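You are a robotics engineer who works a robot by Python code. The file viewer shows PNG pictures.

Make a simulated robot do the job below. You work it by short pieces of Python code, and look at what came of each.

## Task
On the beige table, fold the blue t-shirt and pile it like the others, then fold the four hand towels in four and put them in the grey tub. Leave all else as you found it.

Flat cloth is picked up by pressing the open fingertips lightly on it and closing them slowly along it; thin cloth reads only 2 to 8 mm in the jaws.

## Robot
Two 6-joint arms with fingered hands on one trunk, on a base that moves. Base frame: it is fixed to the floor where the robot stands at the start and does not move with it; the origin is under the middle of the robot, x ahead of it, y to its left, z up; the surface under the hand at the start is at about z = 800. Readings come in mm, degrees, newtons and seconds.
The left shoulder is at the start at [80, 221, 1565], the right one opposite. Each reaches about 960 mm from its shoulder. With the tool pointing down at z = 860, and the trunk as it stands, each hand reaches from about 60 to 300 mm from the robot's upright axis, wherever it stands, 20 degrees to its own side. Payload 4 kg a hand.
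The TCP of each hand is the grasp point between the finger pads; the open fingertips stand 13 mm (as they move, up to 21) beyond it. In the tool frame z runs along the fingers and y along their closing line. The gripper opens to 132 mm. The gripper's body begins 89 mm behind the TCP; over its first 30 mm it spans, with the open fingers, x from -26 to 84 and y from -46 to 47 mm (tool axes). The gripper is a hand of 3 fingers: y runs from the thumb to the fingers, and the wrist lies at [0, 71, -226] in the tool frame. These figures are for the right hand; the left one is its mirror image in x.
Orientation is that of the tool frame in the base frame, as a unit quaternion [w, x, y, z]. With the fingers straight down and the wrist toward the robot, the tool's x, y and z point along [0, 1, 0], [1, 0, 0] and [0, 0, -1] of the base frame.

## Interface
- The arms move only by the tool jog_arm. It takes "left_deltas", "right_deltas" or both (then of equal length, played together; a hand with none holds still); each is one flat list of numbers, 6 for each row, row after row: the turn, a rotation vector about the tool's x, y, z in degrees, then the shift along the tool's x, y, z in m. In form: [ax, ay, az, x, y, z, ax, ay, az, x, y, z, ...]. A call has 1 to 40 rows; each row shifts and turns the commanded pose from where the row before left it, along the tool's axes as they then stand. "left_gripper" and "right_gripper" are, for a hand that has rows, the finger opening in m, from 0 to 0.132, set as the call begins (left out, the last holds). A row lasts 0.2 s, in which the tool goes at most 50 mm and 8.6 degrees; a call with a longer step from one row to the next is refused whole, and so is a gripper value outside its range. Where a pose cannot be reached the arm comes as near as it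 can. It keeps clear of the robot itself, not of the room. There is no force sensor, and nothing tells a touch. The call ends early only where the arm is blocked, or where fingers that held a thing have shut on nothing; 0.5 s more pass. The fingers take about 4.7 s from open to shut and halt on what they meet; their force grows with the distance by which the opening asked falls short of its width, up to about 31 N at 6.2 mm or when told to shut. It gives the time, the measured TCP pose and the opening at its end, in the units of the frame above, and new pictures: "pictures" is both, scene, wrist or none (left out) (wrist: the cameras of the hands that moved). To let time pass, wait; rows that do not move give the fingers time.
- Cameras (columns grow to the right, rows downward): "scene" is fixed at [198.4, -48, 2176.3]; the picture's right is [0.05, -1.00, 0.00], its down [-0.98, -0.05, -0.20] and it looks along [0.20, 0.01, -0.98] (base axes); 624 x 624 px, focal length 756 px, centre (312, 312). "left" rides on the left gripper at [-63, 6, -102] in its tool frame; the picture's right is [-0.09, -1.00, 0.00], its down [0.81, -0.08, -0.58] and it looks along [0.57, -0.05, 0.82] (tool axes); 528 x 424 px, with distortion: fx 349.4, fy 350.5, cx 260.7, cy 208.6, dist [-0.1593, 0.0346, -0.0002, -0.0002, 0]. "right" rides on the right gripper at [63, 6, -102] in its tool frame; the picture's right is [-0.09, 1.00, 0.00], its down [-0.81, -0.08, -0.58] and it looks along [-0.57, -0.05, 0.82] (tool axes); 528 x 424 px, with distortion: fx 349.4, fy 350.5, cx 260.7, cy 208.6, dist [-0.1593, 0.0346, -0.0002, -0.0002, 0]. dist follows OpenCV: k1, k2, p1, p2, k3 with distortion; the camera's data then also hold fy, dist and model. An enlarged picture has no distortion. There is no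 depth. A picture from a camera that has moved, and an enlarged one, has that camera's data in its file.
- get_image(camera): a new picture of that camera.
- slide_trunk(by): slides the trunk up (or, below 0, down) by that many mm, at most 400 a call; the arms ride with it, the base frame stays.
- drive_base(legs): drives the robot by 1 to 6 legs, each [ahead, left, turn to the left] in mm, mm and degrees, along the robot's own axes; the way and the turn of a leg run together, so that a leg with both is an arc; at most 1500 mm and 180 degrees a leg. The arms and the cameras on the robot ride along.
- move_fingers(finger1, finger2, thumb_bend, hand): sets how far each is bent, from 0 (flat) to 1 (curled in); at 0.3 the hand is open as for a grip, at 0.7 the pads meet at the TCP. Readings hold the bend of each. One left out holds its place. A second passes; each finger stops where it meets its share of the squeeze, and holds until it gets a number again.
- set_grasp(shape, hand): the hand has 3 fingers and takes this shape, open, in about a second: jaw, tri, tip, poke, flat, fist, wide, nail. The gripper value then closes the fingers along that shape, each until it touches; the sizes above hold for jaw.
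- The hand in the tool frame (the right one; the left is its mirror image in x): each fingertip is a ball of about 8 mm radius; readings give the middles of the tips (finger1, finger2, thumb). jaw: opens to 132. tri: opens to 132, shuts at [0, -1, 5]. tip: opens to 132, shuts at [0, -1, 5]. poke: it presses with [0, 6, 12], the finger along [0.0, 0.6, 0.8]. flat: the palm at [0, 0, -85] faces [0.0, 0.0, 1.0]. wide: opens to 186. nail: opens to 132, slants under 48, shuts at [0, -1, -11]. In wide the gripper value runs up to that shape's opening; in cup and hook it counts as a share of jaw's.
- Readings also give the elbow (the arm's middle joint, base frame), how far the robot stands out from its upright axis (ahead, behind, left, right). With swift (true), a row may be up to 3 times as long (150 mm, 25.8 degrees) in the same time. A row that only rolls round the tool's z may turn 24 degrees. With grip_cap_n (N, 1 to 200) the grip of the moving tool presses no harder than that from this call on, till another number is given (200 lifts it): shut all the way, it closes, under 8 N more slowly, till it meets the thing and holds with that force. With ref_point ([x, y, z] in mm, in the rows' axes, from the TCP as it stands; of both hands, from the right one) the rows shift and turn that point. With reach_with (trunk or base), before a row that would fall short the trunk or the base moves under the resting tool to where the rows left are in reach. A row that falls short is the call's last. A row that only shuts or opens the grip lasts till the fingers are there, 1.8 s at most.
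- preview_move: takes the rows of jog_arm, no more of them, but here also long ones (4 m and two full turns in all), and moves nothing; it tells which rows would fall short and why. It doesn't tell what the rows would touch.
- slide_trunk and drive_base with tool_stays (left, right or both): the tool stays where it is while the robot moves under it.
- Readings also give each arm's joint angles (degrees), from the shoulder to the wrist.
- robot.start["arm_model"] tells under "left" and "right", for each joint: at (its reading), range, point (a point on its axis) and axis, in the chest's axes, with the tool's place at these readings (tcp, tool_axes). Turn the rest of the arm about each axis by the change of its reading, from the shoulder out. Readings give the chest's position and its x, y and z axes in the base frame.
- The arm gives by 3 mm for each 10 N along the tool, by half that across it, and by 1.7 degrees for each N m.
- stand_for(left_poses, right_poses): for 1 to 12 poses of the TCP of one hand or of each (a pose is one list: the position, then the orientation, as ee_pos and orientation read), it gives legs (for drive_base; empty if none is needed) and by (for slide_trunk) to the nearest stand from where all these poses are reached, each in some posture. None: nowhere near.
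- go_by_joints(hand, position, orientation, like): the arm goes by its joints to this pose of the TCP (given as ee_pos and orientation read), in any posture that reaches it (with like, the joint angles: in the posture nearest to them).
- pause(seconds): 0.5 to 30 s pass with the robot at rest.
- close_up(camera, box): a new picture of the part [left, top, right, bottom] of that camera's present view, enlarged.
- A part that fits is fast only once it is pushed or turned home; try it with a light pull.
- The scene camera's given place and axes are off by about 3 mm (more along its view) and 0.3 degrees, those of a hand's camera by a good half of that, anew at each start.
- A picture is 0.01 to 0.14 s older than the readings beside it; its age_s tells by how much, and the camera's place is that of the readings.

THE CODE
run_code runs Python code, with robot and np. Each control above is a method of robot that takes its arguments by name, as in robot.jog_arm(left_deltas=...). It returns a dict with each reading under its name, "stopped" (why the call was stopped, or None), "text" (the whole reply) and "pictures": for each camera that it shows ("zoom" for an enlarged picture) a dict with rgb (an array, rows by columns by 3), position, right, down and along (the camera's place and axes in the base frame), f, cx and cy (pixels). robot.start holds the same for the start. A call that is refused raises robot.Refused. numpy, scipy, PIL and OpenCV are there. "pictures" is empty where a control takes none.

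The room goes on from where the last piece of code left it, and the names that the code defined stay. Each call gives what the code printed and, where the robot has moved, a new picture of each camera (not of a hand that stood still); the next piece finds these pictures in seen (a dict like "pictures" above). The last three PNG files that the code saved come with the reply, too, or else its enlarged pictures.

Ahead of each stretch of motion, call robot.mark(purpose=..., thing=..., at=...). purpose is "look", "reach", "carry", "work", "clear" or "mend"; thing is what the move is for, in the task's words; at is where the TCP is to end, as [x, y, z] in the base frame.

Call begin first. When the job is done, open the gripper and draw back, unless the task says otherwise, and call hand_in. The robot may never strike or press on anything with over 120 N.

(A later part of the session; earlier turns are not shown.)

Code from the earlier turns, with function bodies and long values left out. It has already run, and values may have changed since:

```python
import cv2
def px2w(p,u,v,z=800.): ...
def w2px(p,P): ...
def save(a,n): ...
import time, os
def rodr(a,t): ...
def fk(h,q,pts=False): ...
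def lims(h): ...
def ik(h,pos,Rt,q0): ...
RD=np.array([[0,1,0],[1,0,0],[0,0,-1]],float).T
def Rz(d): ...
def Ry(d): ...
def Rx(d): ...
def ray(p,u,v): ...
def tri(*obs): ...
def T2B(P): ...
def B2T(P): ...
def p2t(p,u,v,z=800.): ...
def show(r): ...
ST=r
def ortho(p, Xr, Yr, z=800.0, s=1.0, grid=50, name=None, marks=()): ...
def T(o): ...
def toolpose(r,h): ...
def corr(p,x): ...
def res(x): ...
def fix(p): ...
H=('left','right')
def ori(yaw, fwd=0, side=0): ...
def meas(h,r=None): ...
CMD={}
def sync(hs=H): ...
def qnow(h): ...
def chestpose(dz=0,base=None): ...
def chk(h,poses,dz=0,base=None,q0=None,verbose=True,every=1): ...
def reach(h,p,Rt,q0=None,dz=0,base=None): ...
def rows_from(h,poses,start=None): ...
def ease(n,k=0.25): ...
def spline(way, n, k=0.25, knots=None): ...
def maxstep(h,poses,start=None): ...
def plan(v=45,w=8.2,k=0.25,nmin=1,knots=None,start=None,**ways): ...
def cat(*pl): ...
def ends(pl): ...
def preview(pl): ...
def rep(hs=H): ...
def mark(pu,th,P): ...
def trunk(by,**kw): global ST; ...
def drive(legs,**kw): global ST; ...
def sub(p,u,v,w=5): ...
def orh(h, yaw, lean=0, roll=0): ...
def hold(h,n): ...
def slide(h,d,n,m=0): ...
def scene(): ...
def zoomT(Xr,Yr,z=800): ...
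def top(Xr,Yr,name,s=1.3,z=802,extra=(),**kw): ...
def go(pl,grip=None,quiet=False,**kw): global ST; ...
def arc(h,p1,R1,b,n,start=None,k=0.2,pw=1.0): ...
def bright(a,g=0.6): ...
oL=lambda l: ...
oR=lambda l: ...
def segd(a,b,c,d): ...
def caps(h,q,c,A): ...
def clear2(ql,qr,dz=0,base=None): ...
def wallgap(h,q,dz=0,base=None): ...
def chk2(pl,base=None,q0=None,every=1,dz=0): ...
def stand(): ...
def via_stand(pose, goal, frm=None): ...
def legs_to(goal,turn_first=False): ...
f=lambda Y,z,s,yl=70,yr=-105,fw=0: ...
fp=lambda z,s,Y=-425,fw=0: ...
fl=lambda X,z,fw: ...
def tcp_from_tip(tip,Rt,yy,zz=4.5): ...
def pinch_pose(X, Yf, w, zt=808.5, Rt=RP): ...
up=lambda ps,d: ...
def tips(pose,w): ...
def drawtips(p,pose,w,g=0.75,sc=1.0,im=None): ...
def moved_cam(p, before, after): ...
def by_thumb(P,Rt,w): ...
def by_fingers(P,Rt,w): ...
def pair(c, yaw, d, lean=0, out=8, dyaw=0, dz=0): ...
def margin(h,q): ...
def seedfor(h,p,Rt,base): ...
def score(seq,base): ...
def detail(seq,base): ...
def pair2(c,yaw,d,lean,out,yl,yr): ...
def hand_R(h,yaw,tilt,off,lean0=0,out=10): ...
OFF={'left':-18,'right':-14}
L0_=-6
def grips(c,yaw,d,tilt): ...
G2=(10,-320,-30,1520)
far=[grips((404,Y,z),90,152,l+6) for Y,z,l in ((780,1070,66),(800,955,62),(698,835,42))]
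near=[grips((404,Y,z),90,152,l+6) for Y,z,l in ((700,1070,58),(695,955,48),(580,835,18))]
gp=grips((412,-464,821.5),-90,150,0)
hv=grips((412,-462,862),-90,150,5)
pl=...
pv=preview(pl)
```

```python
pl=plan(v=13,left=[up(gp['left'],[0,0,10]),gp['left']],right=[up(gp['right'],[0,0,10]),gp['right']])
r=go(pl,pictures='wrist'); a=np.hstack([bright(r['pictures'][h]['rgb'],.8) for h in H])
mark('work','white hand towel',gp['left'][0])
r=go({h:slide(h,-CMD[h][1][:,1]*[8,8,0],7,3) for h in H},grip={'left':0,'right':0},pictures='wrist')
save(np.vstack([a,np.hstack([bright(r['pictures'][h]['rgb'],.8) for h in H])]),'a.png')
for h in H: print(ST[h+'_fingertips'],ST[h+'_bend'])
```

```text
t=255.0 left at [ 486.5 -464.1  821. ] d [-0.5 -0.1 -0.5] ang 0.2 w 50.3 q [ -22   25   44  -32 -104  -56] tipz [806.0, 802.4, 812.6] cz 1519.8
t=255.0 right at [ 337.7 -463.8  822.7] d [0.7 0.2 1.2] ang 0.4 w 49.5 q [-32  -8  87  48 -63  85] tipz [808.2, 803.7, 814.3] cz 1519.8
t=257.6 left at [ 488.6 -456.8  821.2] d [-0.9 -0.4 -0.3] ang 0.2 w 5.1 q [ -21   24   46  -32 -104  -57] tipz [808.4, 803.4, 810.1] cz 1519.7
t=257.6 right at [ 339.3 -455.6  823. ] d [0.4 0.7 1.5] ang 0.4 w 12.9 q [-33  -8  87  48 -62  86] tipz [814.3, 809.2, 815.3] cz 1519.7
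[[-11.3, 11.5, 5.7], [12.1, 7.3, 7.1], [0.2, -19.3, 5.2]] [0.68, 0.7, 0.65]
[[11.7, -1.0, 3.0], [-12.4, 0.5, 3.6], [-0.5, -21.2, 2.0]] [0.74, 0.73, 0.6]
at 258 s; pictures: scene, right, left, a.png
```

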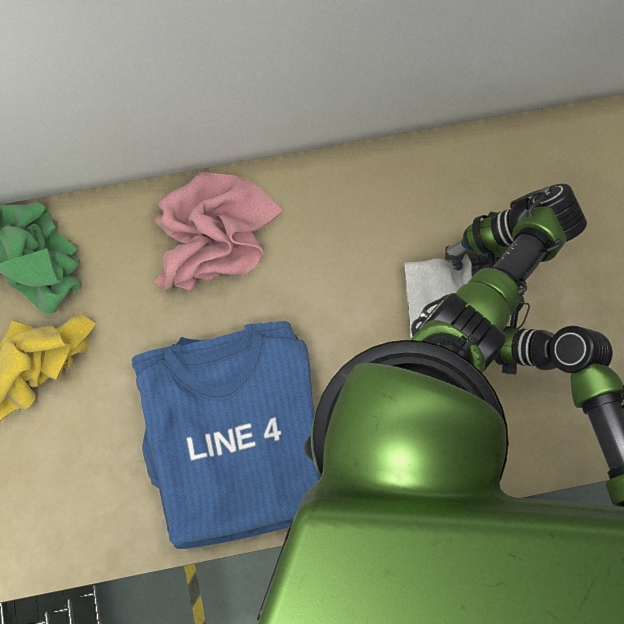

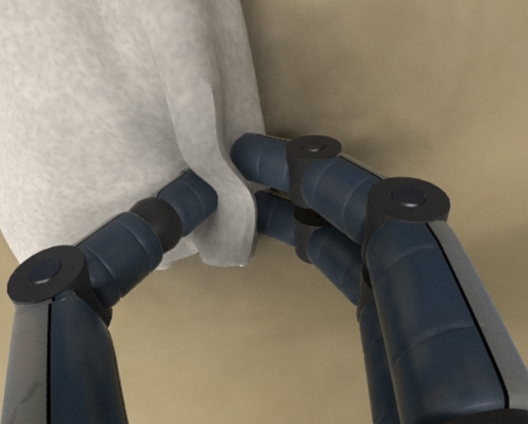

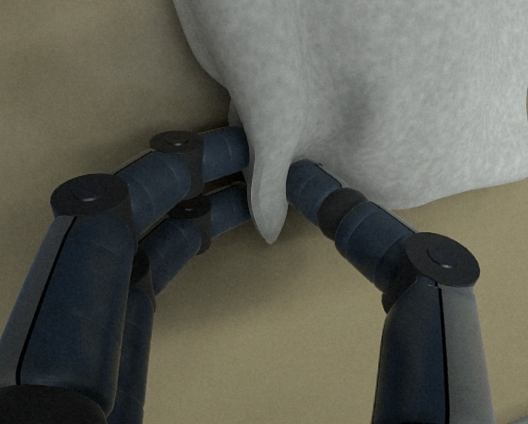

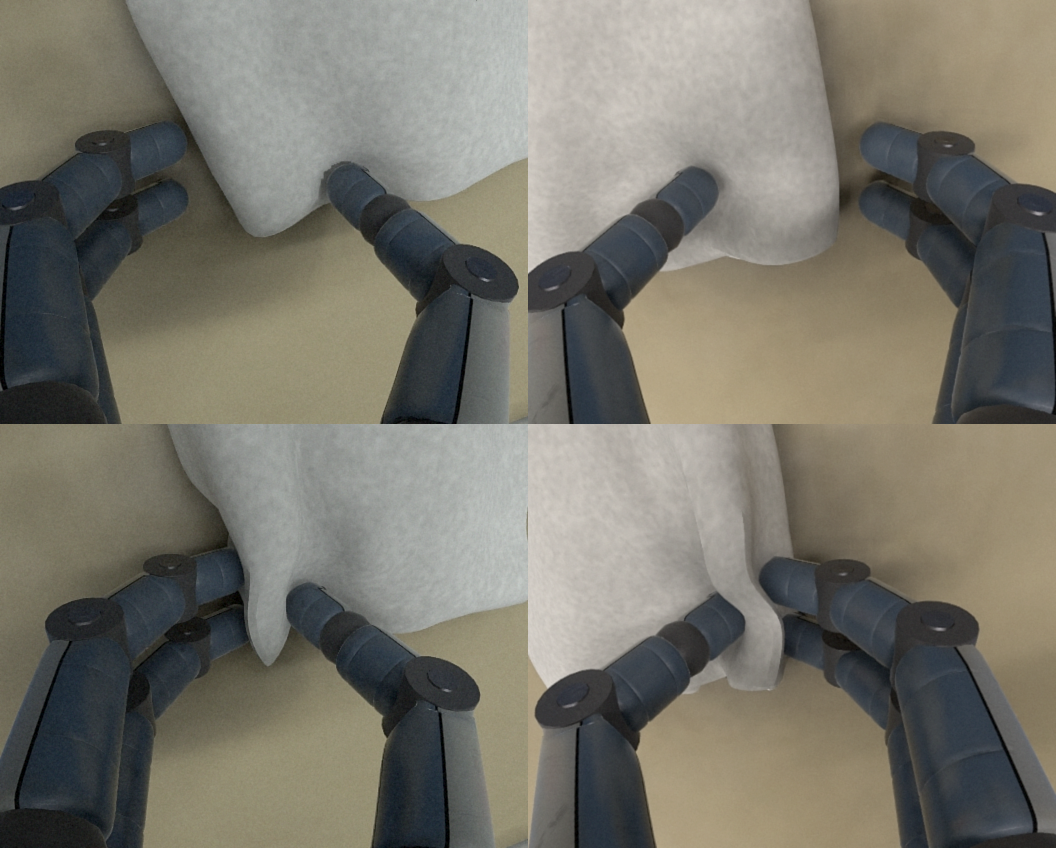

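```python
def pairway(ws):
    G=[grips(*w) for w in ws]; return {h:[g[h] for g in G] for h in H}
pl=plan(v=30,knots=[0,1.2,2.2,3.6],**pairway([((414,-462,930),-90,152,28),((418,-500,1030),-75,153,48),((415,-610,1075),-25,153,60)]))
pv=preview(pl); chk2(pl,every=3); print([round(np.linalg.norm(a[0]-b[0])) for a,b in zip(pl['left'],pl['right'])])
mark('carry','white hand towel',pl['left'][-1][0])
if 'every row is in reach' in pv['text']:
    r=go(pl,pictures='wrist'); print(ST['left_bend'],ST['right_bend']); time.sleep(.7)
    zz=fix(robot.close_up(camera='scene',box=[464,170,624,330])['pictures']['zoom']); save(cv2.resize(zz['rgb'],None,fx=1.4,fy=1.4),'a.png')
```

```text
19 rows: every row is in reach
left fingertips at the last pose, as now bent (base frame): [[563.0, -435.0, 1074.0], [574.0, -414.0, 1077.0], [556.0, -415.0, 1059.0]]
right fingertips at the last pose, as now bent (base frame): [[536.0, -559.0, 1076.0], [534.0, -582.0, 1069.0], [522.0, -563.0, 1056.0]]
0 [489, -456, 828] e0 [-20, 22, 50, -32, -104, -59] wall217 | [339, -456, 828] e0 [-34, -8, 87, 45, -62, 89] wall382 gap 23
3 [490, -458, 873] e0 [-17, 12, 75, -27, -107, -66] wall217 | [338, -458, 873] e0 [-42, -9, 98, 27, -66, 104] wall383 gap 23
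6 [490, -462, 935] e0 [-11, 5, 95, -18, -107, -71] wall217 | [338, -463, 935] e0 [-52, -7, 106, 8, -77, 116] wall383 gap 19
9 [492, -473, 1008] e0 [-8, 1, 110, -8, -110, -63] wall230 | [341, -498, 1008] e0 [-53, -7, 117, -2, -91, 105] wall391 gap 23
12 [488, -491, 1048] e0 [-11, -3, 119, -5, -110, -40] wall267 | [350, -552, 1048] e0 [-45, -13, 126, -2, -93, 78] wall405 gap 21
15 [465, -520, 1071] e0 [-25, -5, 123, -10, -110, -5] wall290 | [369, -627, 1071] e0 [-21, -16, 130, 10, -94, 33] wall386 gap 16
18 [447, -541, 1075] e0 [-35, -3, 121, -14, -111, 17] wall308 | [383, -679, 1075] e0 [-6, -11, 126, 18, -98, 6] wall372 gap 25
[151, 151, 151, 151, 152, 152, 152, 152, 152, 152, 153, 153, 151, 148, 145, 144, 147, 150, 153]
t=262.5 left at [ 445.8 -542.4 1074.8] d [-1.5 -1.7 -0.2] ang 0.2 w 7.4 q [ -35   -4  122  -14 -111   17] tipz [1067.9, 1071.4, 1055.1] cz 1519.7
t=262.5 right at [ 383.  -678.8 1075. ] d [0.3 0.5 0. ] ang 0.1 w 11.3 q [ -6 -12 126  18 -98   6] tipz [1068.5, 1061.1, 1051.9] cz 1519.7
[0.7, 0.7, 0.65] [0.73, 0.73, 0.61]
at 263 s; pictures: scene, right, left, a.png
```

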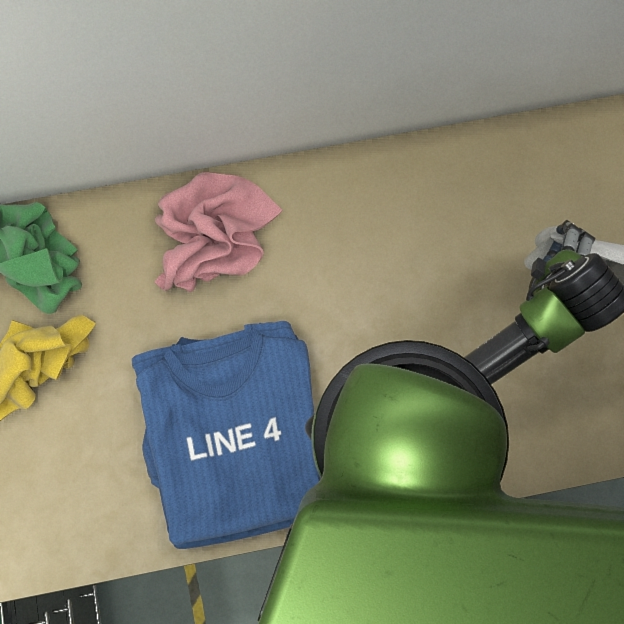

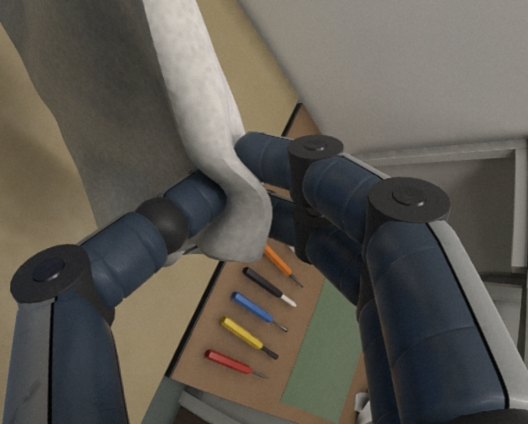

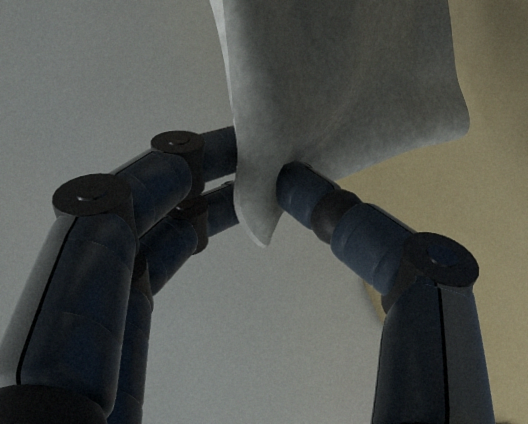

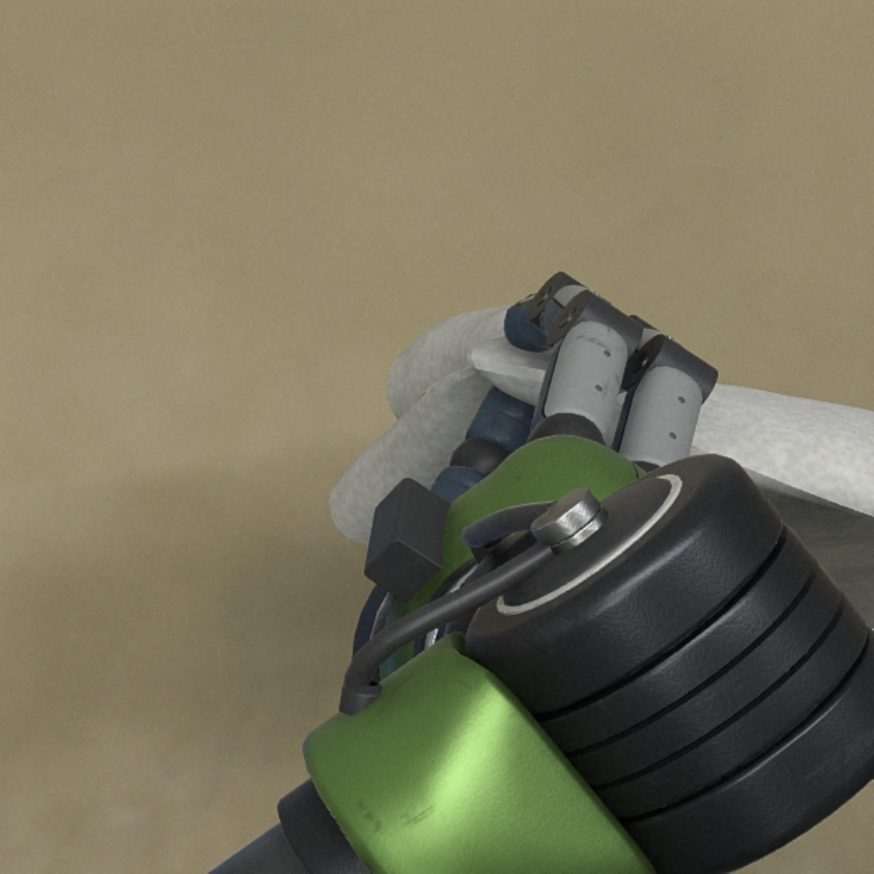

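```python
mark('mend','white hand towel',(235,-315,838))
drive(legs_to((-150,-300,-5.5)))
pl=plan(v=26,**pairway([((385,-392,975),0,153,54),((345,-392,925),0,153,50),((290,-392,878),0,153,45),((240,-392,838),0,153,40)]))
pv=preview(pl)
if 'every row is in reach' in pv['text']:
    r=go(pl,pictures='wrist'); print(ST['left_bend'],ST['right_bend'])
    top((170,450),(-560,-230),'a.png',s=2.8,z=815)
```

```text
t 265.0 stopped None
left [ 336.9 -316.9 1075.2] w 7.4 q [-35.5, -3.8, 0.0, 121.7, -13.8, -110.6, 17.4]
right [ 337.9 -467.4 1075.6] w 11.7 q [-5.8, -11.9, 0.0, 126.6, 17.8, -98.4, 6.3]
base [-150.3 -304.6] 7.7 chest z 1519.7
16 rows: every row is in reach
left fingertips at the last pose, as now bent (base frame): [[317.0, -263.0, 836.0], [319.0, -239.0, 837.0], [297.0, -249.0, 829.0]]
right fingertips at the last pose, as now bent (base frame): [[343.0, -386.0, 838.0], [347.0, -409.0, 831.0], [329.0, -397.0, 826.0]]
t=269.0 left at [ 241.4 -317.   838.7] d [ 1.4 -1.5  0.7] ang 0.5 w 7.4 q [-38  -9  92   0 -92  25] tipz [830.2, 830.3, 819.9] cz 1519.7
t=269.0 right at [ 241.2 -467.7  838. ] d [1.2 0.8 0. ] ang 0.2 w 11.3 q [ -6 -17  97  18 -84   2] tipz [830.1, 823.2, 818.2] cz 1519.7
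[0.7, 0.7, 0.65] [0.74, 0.74, 0.61]
at 269 s; pictures: scene, right, left, a.png
```

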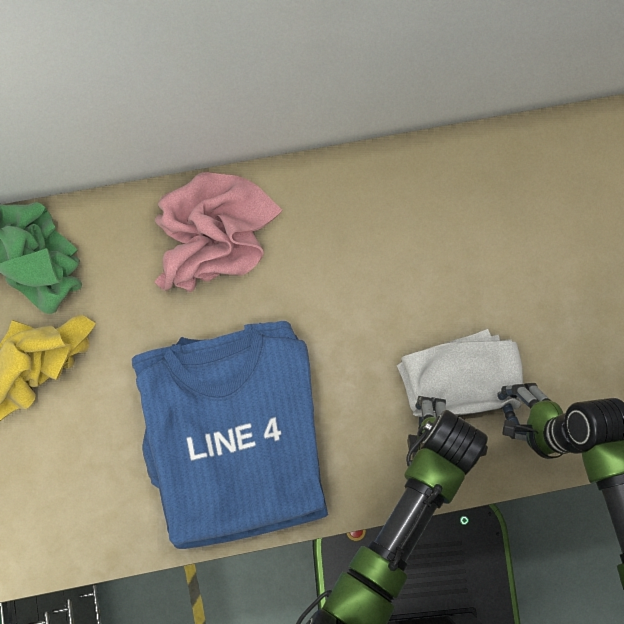

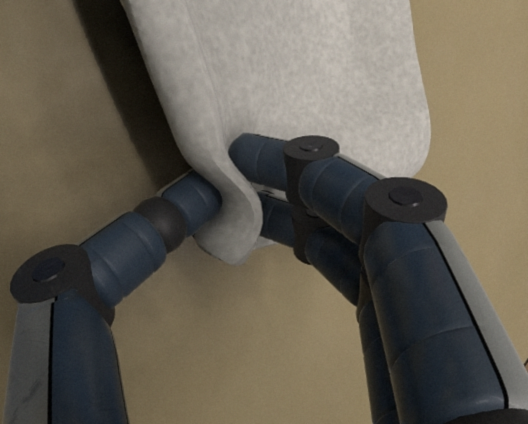

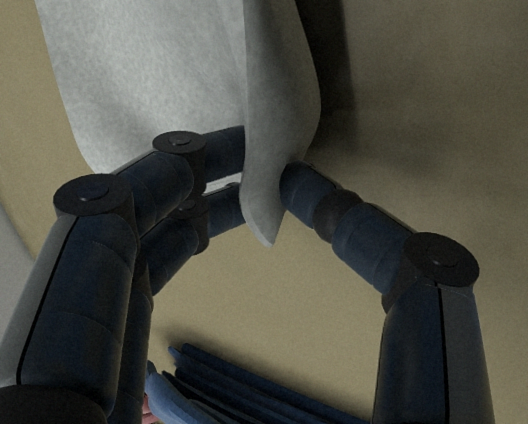

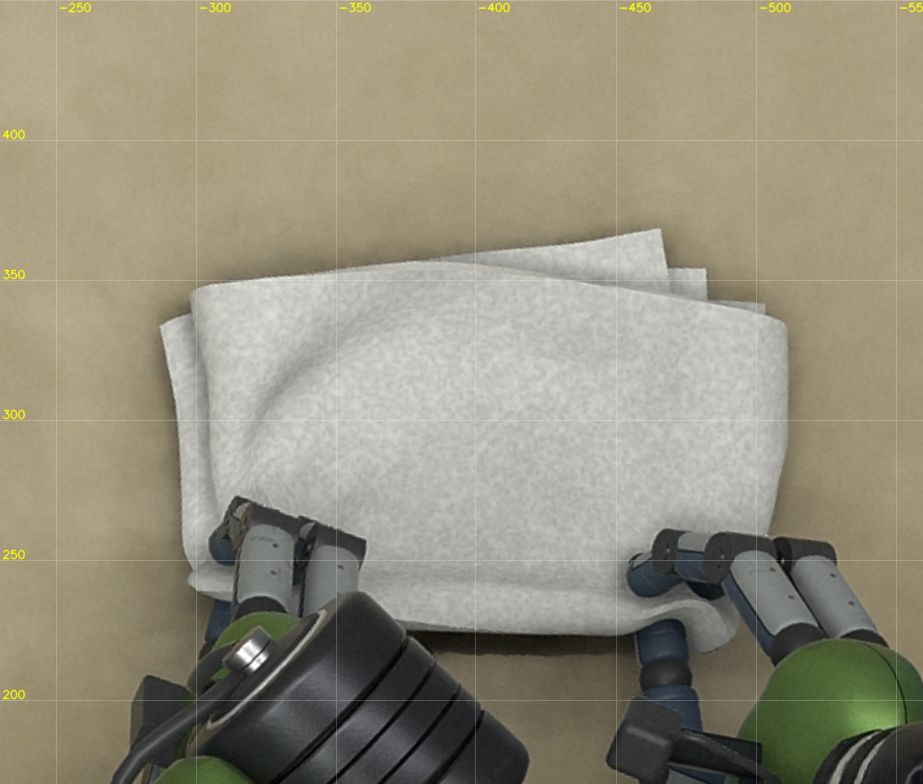

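```python
far=[grips((404,Y,z),90,152,l) for Y,z,l in ((800,985,68),(795,940,64),(703,838,48))]
near=[grips((404,Y,z),90,152,l) for Y,z,l in ((690,985,55),(680,930,48),(580,838,25))]
for b in ((-60,95,66),(-52,100,62),(-45,100,58)):
    print(b,[(cz,round(score(far,b+(cz,))[0]),round(score(near,b+(cz,))[0])) for cz in (1300,1330,1360,1390)])
```

```text
(-60, 95, 66) [(1300, 16, -46), (1330, 21, -29), (1360, 0, -9), (1390, -11, 3)]
(-52, 100, 62) [(1300, 14, -42), (1330, 17, -24), (1360, -1, -5), (1390, -11, 5)]
(-45, 100, 58) [(1300, 11, -33), (1330, -2, -16), (1360, -11, 1), (1390, -20, 5)]
at 269 s; pictures: none, as the robot has not moved
```

```python
GT=(-54,100,62)
mark('carry','white hand towel',(328,690,1110))
pl=plan(v=32,**pairway([((300,-392,905),0,153,46),((350,-392,1000),0,153,54),((365,-392,1085),0,153,61)]))
pv=preview(pl)
if 'every row is in reach' in pv['text']:
    r=go(pl); print(ST['left_bend'],ST['right_bend'])
    drive(legs_to(GT)); print(ST['text'][-200:])
```

```text
11 rows: every row is in reach
left fingertips at the last pose, as now bent (base frame): [[438.0, -234.0, 1086.0], [439.0, -210.0, 1089.0], [423.0, -218.0, 1071.0]]
right fingertips at the last pose, as now bent (base frame): [[464.0, -357.0, 1085.0], [471.0, -379.0, 1079.0], [455.0, -366.0, 1067.0]]
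t=272.0 left at [ 366.  -317.3 1083.7] d [ 1.  -1.8 -1.3] ang 0.3 w 7.4 q [ -33    0  119  -14 -111   15] tipz [1076.9, 1080.3, 1062.9] cz 1519.7
t=272.0 right at [ 366.4 -468.1 1083.9] d [ 1.4  0.4 -1.1] ang 0.5 w 10.9 q [ -5  -8 124  18 -99   6] tipz [1077.2, 1069.8, 1060.0] cz 1519.7
[0.7, 0.7, 0.65] [0.74, 0.73, 0.61]
t 275.9 stopped None
left [ 166.3  573.9 1084.1] w 7.4 q [-32.9, -0.5, 0.0, 119.5, -14.1, -110.5, 14.6]
right [ 305.3  515.7 1084. ] w 10.9 q [-5.4, -7.7, 0.0, 123.9, 18.2, -99.2, 6.2]
base [-47.6  99.9] 74.8 chest z 1519.7
, 86.0, 74.8]
stands out: [550.0, 290.0, 320.0, 300.0]
chest position: [-72.7, 92.7, 1519.7]
chest axes: [[0.2598, 0.9657, -0.0021], [-0.9657, 0.2598, -0.0003], [0.0002, 0.0021, 1.0]]
cut short: leg 1
at 276 s; pictures: scene, right, left
```

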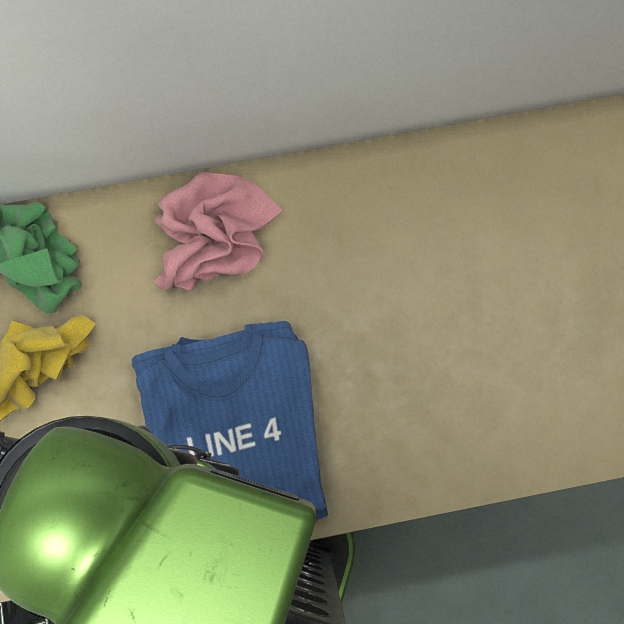

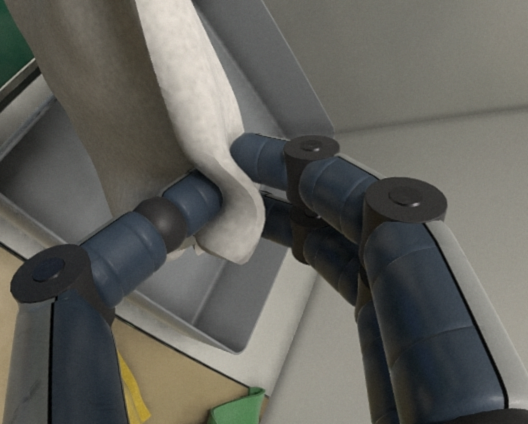

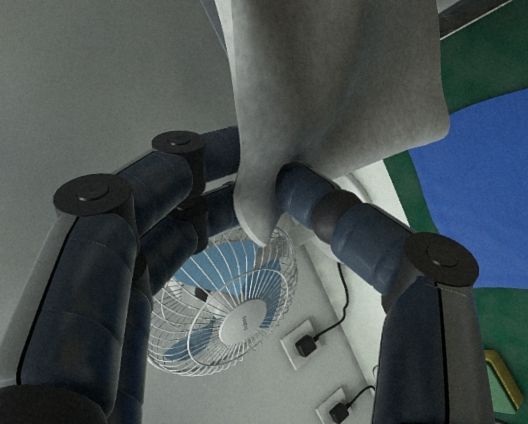

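```python
import inspect
print(stand()); print(meas('left'),meas('right'))
```

```text
[ -47.61068922   99.93654123   61.25       1519.7       ]
(array([ 166.29289634,  573.91299221, 1084.1       ]), array([[-0.7560373 ,  0.49568158,  0.42744284],
       [ 0.63326644,  0.38885595,  0.6691522 ],
       [ 0.16547273,  0.77658922, -0.60788811]])) (array([ 305.32812008,  515.71809071, 1084.        ]), array([[-0.88604579,  0.44250693,  0.13824063],
       [ 0.34316124,  0.42553006,  0.83735568],
       [ 0.31171014,  0.7893743 , -0.52889035]]))
at 276 s; pictures: none, as the robot has not moved
```

```python
from PIL import Image
L=robot.get_image(camera='left')['pictures']['left']; Rr=robot.get_image(camera='right')['pictures']['right']
Image.fromarray(np.hstack([L['rgb'],Rr['rgb']])).save('hands.png')
S=robot.get_image(camera='scene')['pictures']['scene']
Image.fromarray(S['rgb']).resize((936,936)).save('scene.png')
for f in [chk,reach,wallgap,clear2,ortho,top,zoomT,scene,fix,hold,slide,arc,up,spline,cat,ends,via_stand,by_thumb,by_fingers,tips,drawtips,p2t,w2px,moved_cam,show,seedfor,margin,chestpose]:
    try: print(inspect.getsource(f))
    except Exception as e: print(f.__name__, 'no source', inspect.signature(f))
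```

```text
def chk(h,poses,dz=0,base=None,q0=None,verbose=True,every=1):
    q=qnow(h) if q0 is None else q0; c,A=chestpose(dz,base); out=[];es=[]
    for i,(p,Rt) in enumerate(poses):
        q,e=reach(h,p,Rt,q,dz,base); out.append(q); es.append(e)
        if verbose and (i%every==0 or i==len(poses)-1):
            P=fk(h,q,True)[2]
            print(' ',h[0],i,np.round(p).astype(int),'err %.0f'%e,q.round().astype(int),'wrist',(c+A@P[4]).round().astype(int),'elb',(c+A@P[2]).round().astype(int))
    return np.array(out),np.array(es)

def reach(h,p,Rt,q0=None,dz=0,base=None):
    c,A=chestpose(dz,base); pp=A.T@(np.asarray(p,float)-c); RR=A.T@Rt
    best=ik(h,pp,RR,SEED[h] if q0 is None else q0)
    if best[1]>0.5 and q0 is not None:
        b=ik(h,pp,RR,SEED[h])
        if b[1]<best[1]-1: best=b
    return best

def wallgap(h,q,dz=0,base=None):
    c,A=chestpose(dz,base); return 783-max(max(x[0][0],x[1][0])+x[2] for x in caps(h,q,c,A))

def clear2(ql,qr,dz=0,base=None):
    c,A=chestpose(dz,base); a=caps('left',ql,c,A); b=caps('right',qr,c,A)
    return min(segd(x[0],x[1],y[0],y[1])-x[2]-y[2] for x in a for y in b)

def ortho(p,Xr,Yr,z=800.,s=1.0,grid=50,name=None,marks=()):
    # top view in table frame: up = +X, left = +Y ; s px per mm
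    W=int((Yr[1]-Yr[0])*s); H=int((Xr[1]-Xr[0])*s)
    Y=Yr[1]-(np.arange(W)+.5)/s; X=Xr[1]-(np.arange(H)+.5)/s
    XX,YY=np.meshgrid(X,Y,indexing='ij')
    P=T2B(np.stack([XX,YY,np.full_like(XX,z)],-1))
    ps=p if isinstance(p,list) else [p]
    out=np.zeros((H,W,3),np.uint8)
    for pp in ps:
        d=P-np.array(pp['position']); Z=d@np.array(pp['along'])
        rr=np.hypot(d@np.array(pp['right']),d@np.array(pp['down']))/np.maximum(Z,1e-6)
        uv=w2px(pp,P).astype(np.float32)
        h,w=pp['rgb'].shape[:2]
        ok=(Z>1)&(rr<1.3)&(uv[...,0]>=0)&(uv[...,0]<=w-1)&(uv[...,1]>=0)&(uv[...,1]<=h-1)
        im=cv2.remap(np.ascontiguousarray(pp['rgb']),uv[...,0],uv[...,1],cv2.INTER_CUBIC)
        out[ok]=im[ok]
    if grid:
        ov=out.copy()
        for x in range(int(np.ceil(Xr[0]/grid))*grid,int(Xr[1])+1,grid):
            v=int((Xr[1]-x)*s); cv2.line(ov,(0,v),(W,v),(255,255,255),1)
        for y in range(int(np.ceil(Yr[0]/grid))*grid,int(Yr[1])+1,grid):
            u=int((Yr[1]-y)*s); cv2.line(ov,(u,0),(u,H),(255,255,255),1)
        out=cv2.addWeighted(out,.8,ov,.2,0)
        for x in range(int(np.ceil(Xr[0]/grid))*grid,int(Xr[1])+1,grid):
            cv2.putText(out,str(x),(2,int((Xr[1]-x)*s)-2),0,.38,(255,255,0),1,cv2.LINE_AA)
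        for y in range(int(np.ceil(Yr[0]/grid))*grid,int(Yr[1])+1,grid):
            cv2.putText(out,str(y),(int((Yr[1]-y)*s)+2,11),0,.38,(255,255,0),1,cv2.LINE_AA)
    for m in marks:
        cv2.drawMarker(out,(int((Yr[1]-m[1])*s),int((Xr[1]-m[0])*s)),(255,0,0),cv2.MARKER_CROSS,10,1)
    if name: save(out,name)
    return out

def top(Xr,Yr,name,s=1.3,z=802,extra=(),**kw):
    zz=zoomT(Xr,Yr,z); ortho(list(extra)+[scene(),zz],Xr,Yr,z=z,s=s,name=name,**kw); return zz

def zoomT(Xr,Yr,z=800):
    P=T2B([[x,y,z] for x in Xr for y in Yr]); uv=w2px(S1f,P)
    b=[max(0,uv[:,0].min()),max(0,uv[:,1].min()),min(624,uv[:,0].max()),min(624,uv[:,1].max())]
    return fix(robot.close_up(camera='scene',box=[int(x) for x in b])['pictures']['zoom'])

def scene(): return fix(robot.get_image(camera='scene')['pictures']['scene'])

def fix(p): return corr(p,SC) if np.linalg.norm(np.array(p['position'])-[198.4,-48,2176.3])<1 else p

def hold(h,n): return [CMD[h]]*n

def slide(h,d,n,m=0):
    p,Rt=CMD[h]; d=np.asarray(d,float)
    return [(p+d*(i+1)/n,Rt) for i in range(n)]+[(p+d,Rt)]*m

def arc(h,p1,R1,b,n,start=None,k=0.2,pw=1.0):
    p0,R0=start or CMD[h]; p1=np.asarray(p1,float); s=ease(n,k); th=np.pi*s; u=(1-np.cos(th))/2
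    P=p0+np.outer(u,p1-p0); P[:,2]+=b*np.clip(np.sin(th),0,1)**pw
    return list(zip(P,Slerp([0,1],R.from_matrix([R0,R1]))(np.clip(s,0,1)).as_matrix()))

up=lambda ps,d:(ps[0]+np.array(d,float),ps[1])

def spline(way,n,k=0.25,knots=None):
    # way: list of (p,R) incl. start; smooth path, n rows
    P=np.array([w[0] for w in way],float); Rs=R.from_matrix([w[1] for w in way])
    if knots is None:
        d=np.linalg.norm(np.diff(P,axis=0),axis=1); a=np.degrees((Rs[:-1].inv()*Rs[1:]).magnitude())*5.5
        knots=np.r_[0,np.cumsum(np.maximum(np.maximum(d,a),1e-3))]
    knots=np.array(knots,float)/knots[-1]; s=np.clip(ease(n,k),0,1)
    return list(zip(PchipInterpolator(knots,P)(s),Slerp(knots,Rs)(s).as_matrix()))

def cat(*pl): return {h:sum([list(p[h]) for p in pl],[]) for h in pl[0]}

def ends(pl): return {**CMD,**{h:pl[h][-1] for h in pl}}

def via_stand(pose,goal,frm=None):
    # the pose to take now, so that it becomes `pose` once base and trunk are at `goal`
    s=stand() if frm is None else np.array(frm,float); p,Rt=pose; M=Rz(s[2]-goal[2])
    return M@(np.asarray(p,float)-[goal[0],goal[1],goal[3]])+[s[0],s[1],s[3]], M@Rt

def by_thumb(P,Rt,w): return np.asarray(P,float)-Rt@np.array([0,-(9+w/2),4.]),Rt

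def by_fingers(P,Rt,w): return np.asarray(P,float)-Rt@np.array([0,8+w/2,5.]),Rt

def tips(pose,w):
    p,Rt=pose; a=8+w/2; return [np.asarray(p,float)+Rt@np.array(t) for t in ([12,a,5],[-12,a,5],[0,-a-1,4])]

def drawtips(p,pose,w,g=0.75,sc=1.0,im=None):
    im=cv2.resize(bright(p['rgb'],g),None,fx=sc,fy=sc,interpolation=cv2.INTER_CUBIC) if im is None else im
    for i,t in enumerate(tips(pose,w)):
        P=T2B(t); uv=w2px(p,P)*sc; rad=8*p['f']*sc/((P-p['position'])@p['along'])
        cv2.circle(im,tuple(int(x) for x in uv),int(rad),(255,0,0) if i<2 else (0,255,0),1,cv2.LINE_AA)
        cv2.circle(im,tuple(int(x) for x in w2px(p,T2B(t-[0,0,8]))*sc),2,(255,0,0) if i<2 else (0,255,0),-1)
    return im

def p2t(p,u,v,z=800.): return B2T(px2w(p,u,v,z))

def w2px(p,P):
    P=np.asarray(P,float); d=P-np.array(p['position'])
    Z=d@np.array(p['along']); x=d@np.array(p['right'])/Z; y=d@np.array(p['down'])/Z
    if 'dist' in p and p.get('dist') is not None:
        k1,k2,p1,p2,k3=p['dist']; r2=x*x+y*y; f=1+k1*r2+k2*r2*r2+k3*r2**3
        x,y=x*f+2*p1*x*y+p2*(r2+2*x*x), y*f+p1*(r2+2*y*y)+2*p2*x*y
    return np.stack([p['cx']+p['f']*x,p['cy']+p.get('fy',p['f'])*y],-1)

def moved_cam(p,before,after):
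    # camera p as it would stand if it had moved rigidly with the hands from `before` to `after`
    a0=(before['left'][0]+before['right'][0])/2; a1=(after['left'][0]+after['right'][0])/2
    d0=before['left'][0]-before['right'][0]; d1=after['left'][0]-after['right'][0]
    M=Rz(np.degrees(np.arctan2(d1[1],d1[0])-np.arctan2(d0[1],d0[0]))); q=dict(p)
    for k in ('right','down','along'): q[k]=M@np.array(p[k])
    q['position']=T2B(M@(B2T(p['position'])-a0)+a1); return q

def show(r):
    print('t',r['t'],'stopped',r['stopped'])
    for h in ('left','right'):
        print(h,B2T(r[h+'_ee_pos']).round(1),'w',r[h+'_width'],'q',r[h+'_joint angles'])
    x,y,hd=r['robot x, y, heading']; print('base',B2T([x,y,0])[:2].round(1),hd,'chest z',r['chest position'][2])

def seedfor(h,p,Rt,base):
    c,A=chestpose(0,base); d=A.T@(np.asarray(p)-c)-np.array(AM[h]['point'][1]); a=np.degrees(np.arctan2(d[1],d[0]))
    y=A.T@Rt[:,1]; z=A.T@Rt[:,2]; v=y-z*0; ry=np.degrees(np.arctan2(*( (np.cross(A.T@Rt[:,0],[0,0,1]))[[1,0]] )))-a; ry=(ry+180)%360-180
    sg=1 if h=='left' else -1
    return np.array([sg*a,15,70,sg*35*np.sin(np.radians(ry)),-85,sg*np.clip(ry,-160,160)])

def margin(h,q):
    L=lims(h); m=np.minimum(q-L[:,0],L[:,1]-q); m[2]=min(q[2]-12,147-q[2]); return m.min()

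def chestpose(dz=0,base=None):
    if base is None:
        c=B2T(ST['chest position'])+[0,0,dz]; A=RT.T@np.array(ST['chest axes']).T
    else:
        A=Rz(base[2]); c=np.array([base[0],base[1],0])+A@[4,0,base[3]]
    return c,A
at 277 s; pictures: hands.png, scene.png
```

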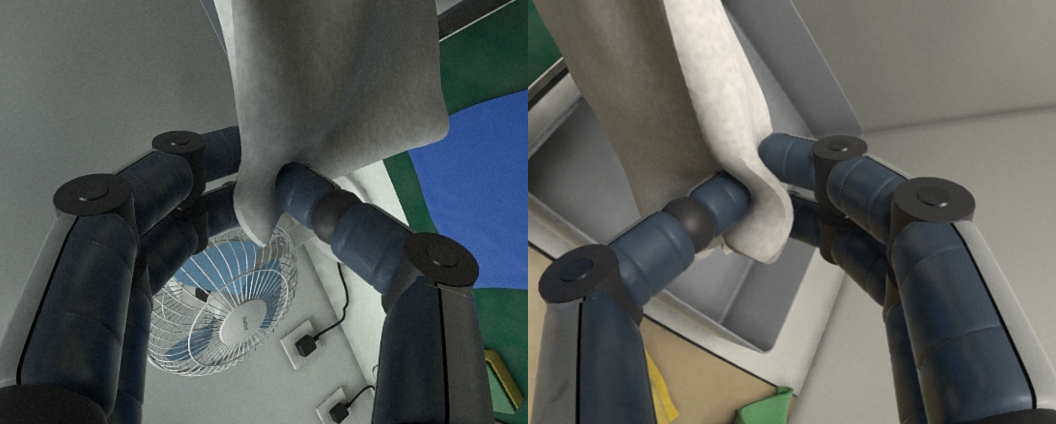

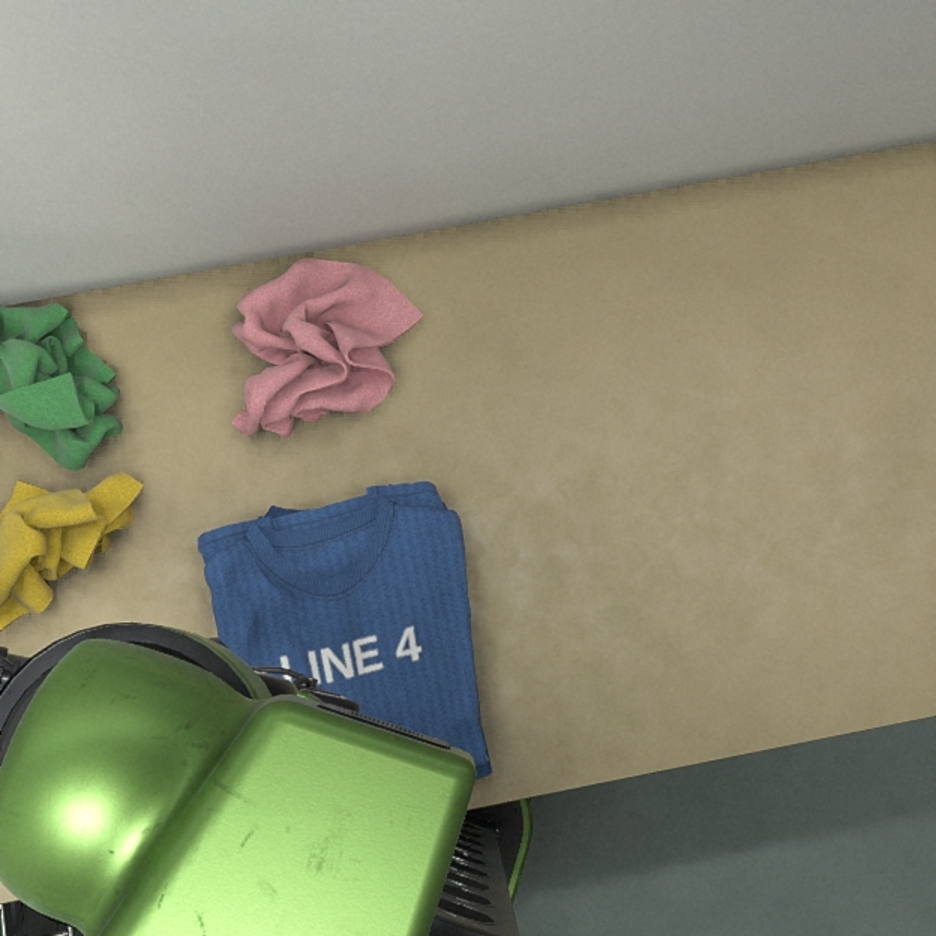

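```python
s=stand(); print(s); print(ST['text'])
b1=(s[0],s[1],s[2],1390)
seq=[grips((404,Y,z),90,152,t) for Y,z,t in [(690,985,55),(680,930,48),(630,880,36),(580,838,25)]]
detail(seq,b1)
print(OFF,L0_)
```

```text
[ -47.61068922   99.93654123   61.25       1519.7       ]
t: 275.9
left_ee_pos: [27.2, 596.9, 1084.1]
left_orientation: [0.027, 0.24, 0.864, 0.442]
left_width: 7.4
left_shape: jaw
left_bend: [0.7, 0.7, 0.65]
left_fingertips: [[-12.4, 8.1, 5.7], [12.3, 8.0, 5.9], [-0.2, -14.7, 2.3]]
left_joint angles: [-32.9, -0.5, 0.0, 119.5, -14.1, -110.5, 14.6]
left_elbow: [-240.0, 247.0, 1145.0]
right_ee_pos: [176.0, 572.9, 1084.0]
right_orientation: [-0.108, 0.132, 0.864, 0.473]
right_width: 10.9
right_shape: jaw
right_bend: [0.74, 0.74, 0.61]
right_fingertips: [[12.1, -1.9, 2.5], [-11.4, -1.5, 2.7], [0.1, -19.4, 1.6]]
right_joint angles: [-5.4, -7.7, 0.0, 123.9, 18.2, -99.2, 6.2]
right_elbow: [159.0, 97.0, 1143.0]
trunk travel left (down, up): [-772.0, 68.0]
robot x, y, heading: [-69.7, 86.0, 74.8]
stands out: [550.0, 290.0, 320.0, 300.0]
chest position: [-72.7, 92.7, 1519.7]
chest axes: [[0.2598, 0.9657, -0.0021], [-0.9657, 0.2598, -0.0003], [0.0002, 0.0021, 1.0]]
cut short: leg 1
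[328, 690, 985] e0 [-32, 39, 69, -10, -108, 39] elb[27, 406, 1122] | [480, 690, 985] e0 [7, 40, 63, 21, -105, -28] elb[342, 284, 1130] |  gap 24
[328, 680, 930] e0 [-30, 39, 61, -4, -104, 39] elb[25, 412, 1124] | [480, 680, 930] e0 [6, 42, 53, 17, -102, -29] elb[344, 293, 1139] |  gap 24
[328, 630, 880] e0 [-30, 39, 56, 7, -105, 41] elb[24, 410, 1122] | [480, 630, 880] e0 [6, 42, 49, 10, -107, -29] elb[344, 290, 1136] |  gap 24
[328, 580, 838] e0 [-31, 39, 49, 16, -104, 42] elb[26, 409, 1123] | [480, 580, 838] e0 [7, 42, 43, 4, -110, -28] elb[345, 289, 1136] |  gap 24
{'left': -18, 'right': -14} -6
at 277 s; pictures: none, as the robot has not moved
```

```python
s=stand()
detail([grips((404,725,1115),90,152,58)],tuple(s))
detail([grips((404,725,985),90,152,58),grips((404,692,932),90,152,50)],b1)
pl=plan(**pairway([((404,725,1115),90,152,58)]))
chk2(pl,every=2); r=preview(pl)
if 'every row is in reach' in r['text']:
    mark('carry','white hand towel',(404,580,838))
    r=go(pl,pictures='wrist')
    L=r['pictures']['left']; Rr=r['pictures']['right']
    Image.fromarray(np.hstack([bright(L['rgb'],.75),bright(Rr['rgb'],.75)])).resize((1584,636)).save('hands.png')
```

```text
[328, 725, 1115] e0 [-30, 41, 64, -13, -104, 37] elb[30, 419, 1261] | [480, 725, 1115] e0 [5, 44, 55, 22, -98, -29] elb[348, 303, 1280] |  gap 24
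[328, 725, 985] e0 [-30, 41, 64, -13, -103, 37] elb[30, 419, 1132] | [480, 725, 985] e0 [5, 44, 55, 22, -97, -29] elb[348, 303, 1150] |  gap 24
[328, 692, 932] e0 [-30, 39, 60, -6, -103, 39] elb[26, 415, 1126] | [480, 692, 932] e0 [6, 43, 51, 18, -99, -30] elb[346, 297, 1144] |  gap 24
0 [178, 585, 1086] e0 [-32, 3, 116, -14, -111, 16] wall574 | [318, 531, 1086] e0 [-4, -4, 120, 19, -101, 4] wall393 gap 23
2 [224, 628, 1095] e0 [-32, 14, 104, -14, -111, 21] wall515 | [368, 590, 1095] e0 [1, 10, 106, 22, -105, -6] wall325 gap 21
4 [270, 671, 1104] e0 [-31, 25, 89, -14, -110, 28] wall456 | [418, 650, 1104] e0 [4, 23, 88, 23, -105, -16] wall257 gap 21
6 [316, 714, 1113] e0 [-30, 38, 70, -13, -105, 35] wall398 | [468, 710, 1113] e0 [6, 39, 64, 23, -100, -27] wall191 gap 23
7 [328, 725, 1115] e0 [-30, 41, 64, -13, -103, 37] wall383 | [480, 725, 1115] e0 [6, 44, 55, 22, -98, -30] wall174 gap 24
8 rows: every row is in reach
left fingertips at the last pose, as now bent (base frame): [[162.0, 789.0, 1116.0], [138.0, 791.0, 1119.0], [147.0, 773.0, 1104.0]]
right fingertips at the last pose, as now bent (base frame): [[284.0, 815.0, 1116.0], [306.0, 821.0, 1109.0], [294.0, 805.0, 1099.0]]
t=278.8 left at [ 329.9  723.  1116.4] d [ 1.9 -2.   1.4] ang 0.2 w 7.8 q [ -31   40   66  -13 -105   37] tipz [1109.3, 1111.2, 1095.9] cz 1519.7
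t=278.8 right at [ 479.9  724.4 1116.5] d [-0.1 -0.6  1.5] ang 0.4 w 11.3 q [   6   43   58   23 -100  -29] tipz [1109.5, 1102.2, 1092.9] cz 1519.7
at 279 s; pictures: scene, right, left, hands.png
```

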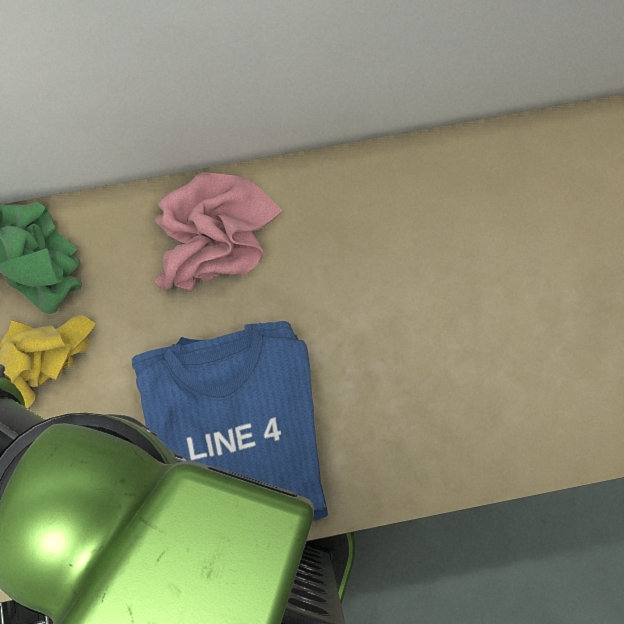

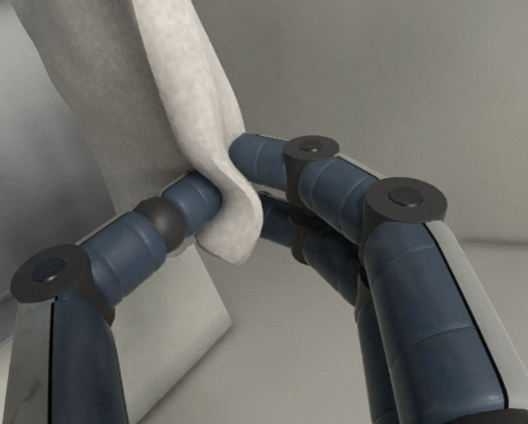

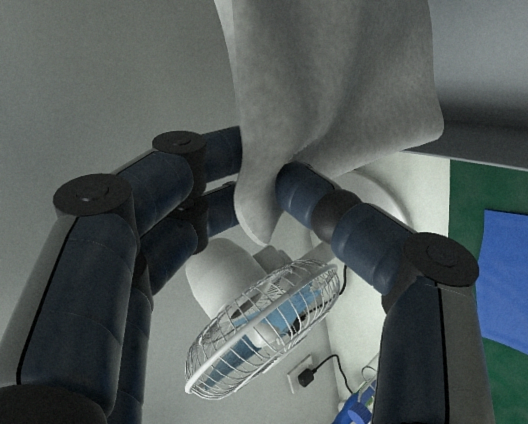

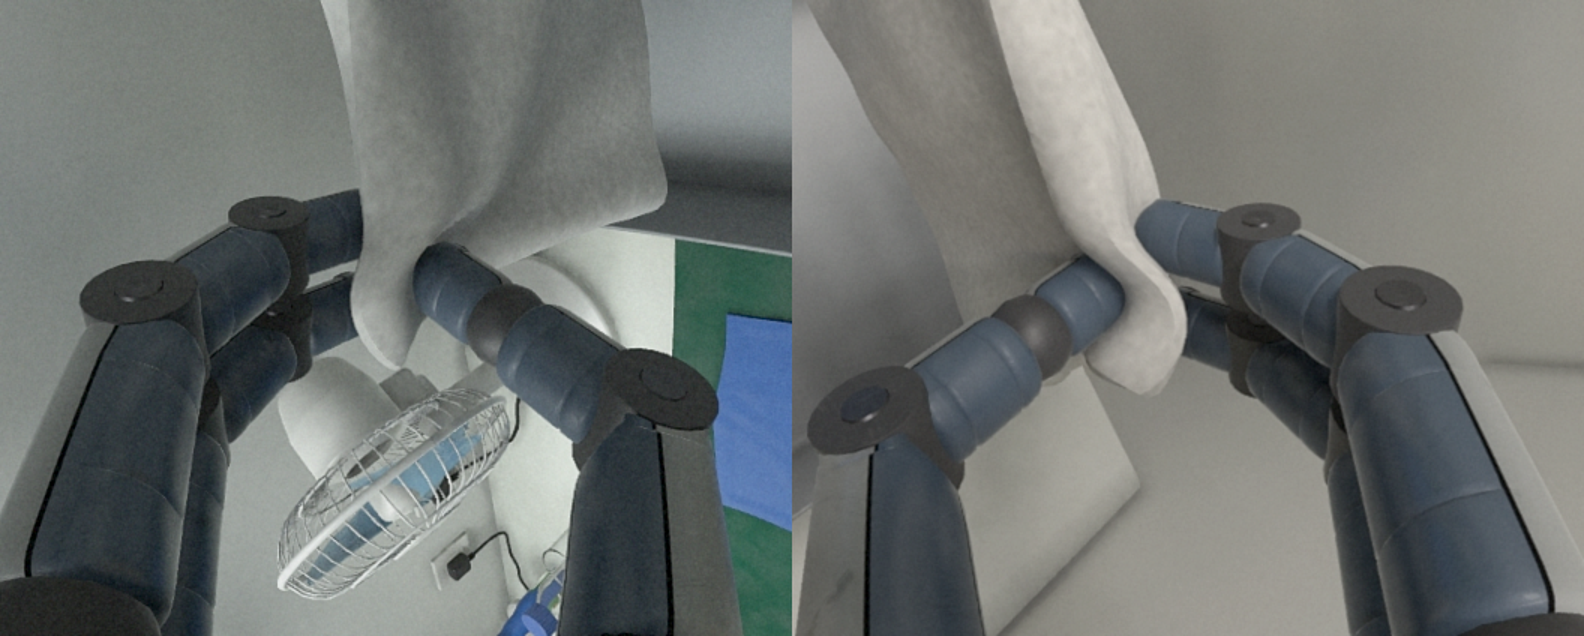

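```python
def drawline(im,p,A,B,col=(255,0,0),n=40,sc=1.0):
    P=T2B(np.linspace(A,B,n)); d=P-np.array(p['position']); Z=d@np.array(p['along'])
    rr=np.hypot(d@np.array(p['right']),d@np.array(p['down']))/np.maximum(Z,1e-6)
    uv=w2px(p,P)*sc
    for i in range(n-1):
        if Z[i]>5 and Z[i+1]>5 and rr[i]<1.25 and rr[i+1]<1.25: cv2.line(im,tuple(int(x) for x in uv[i]),tuple(int(x) for x in uv[i+1]),col,1,cv2.LINE_AA)
def drawtub(p,sc=1.5,g=.75):
    im=cv2.resize(bright(p['rgb'],g),None,fx=sc,fy=sc,interpolation=cv2.INTER_CUBIC)
    C=[(256,492),(552,492),(552,840),(256,840)]
    for i in range(4): drawline(im,p,(*C[i],900),(*C[(i+1)%4],900),sc=sc)
    C=[(268,505),(540,505),(540,828),(268,828)]
    for i in range(4): drawline(im,p,(*C[i],803),(*C[(i+1)%4],803),(0,255,0),sc=sc)
    return im
save(np.hstack([drawtub(L),drawtub(Rr)]),'hands.png')
```

```text
at 279 s; pictures: hands.png
```

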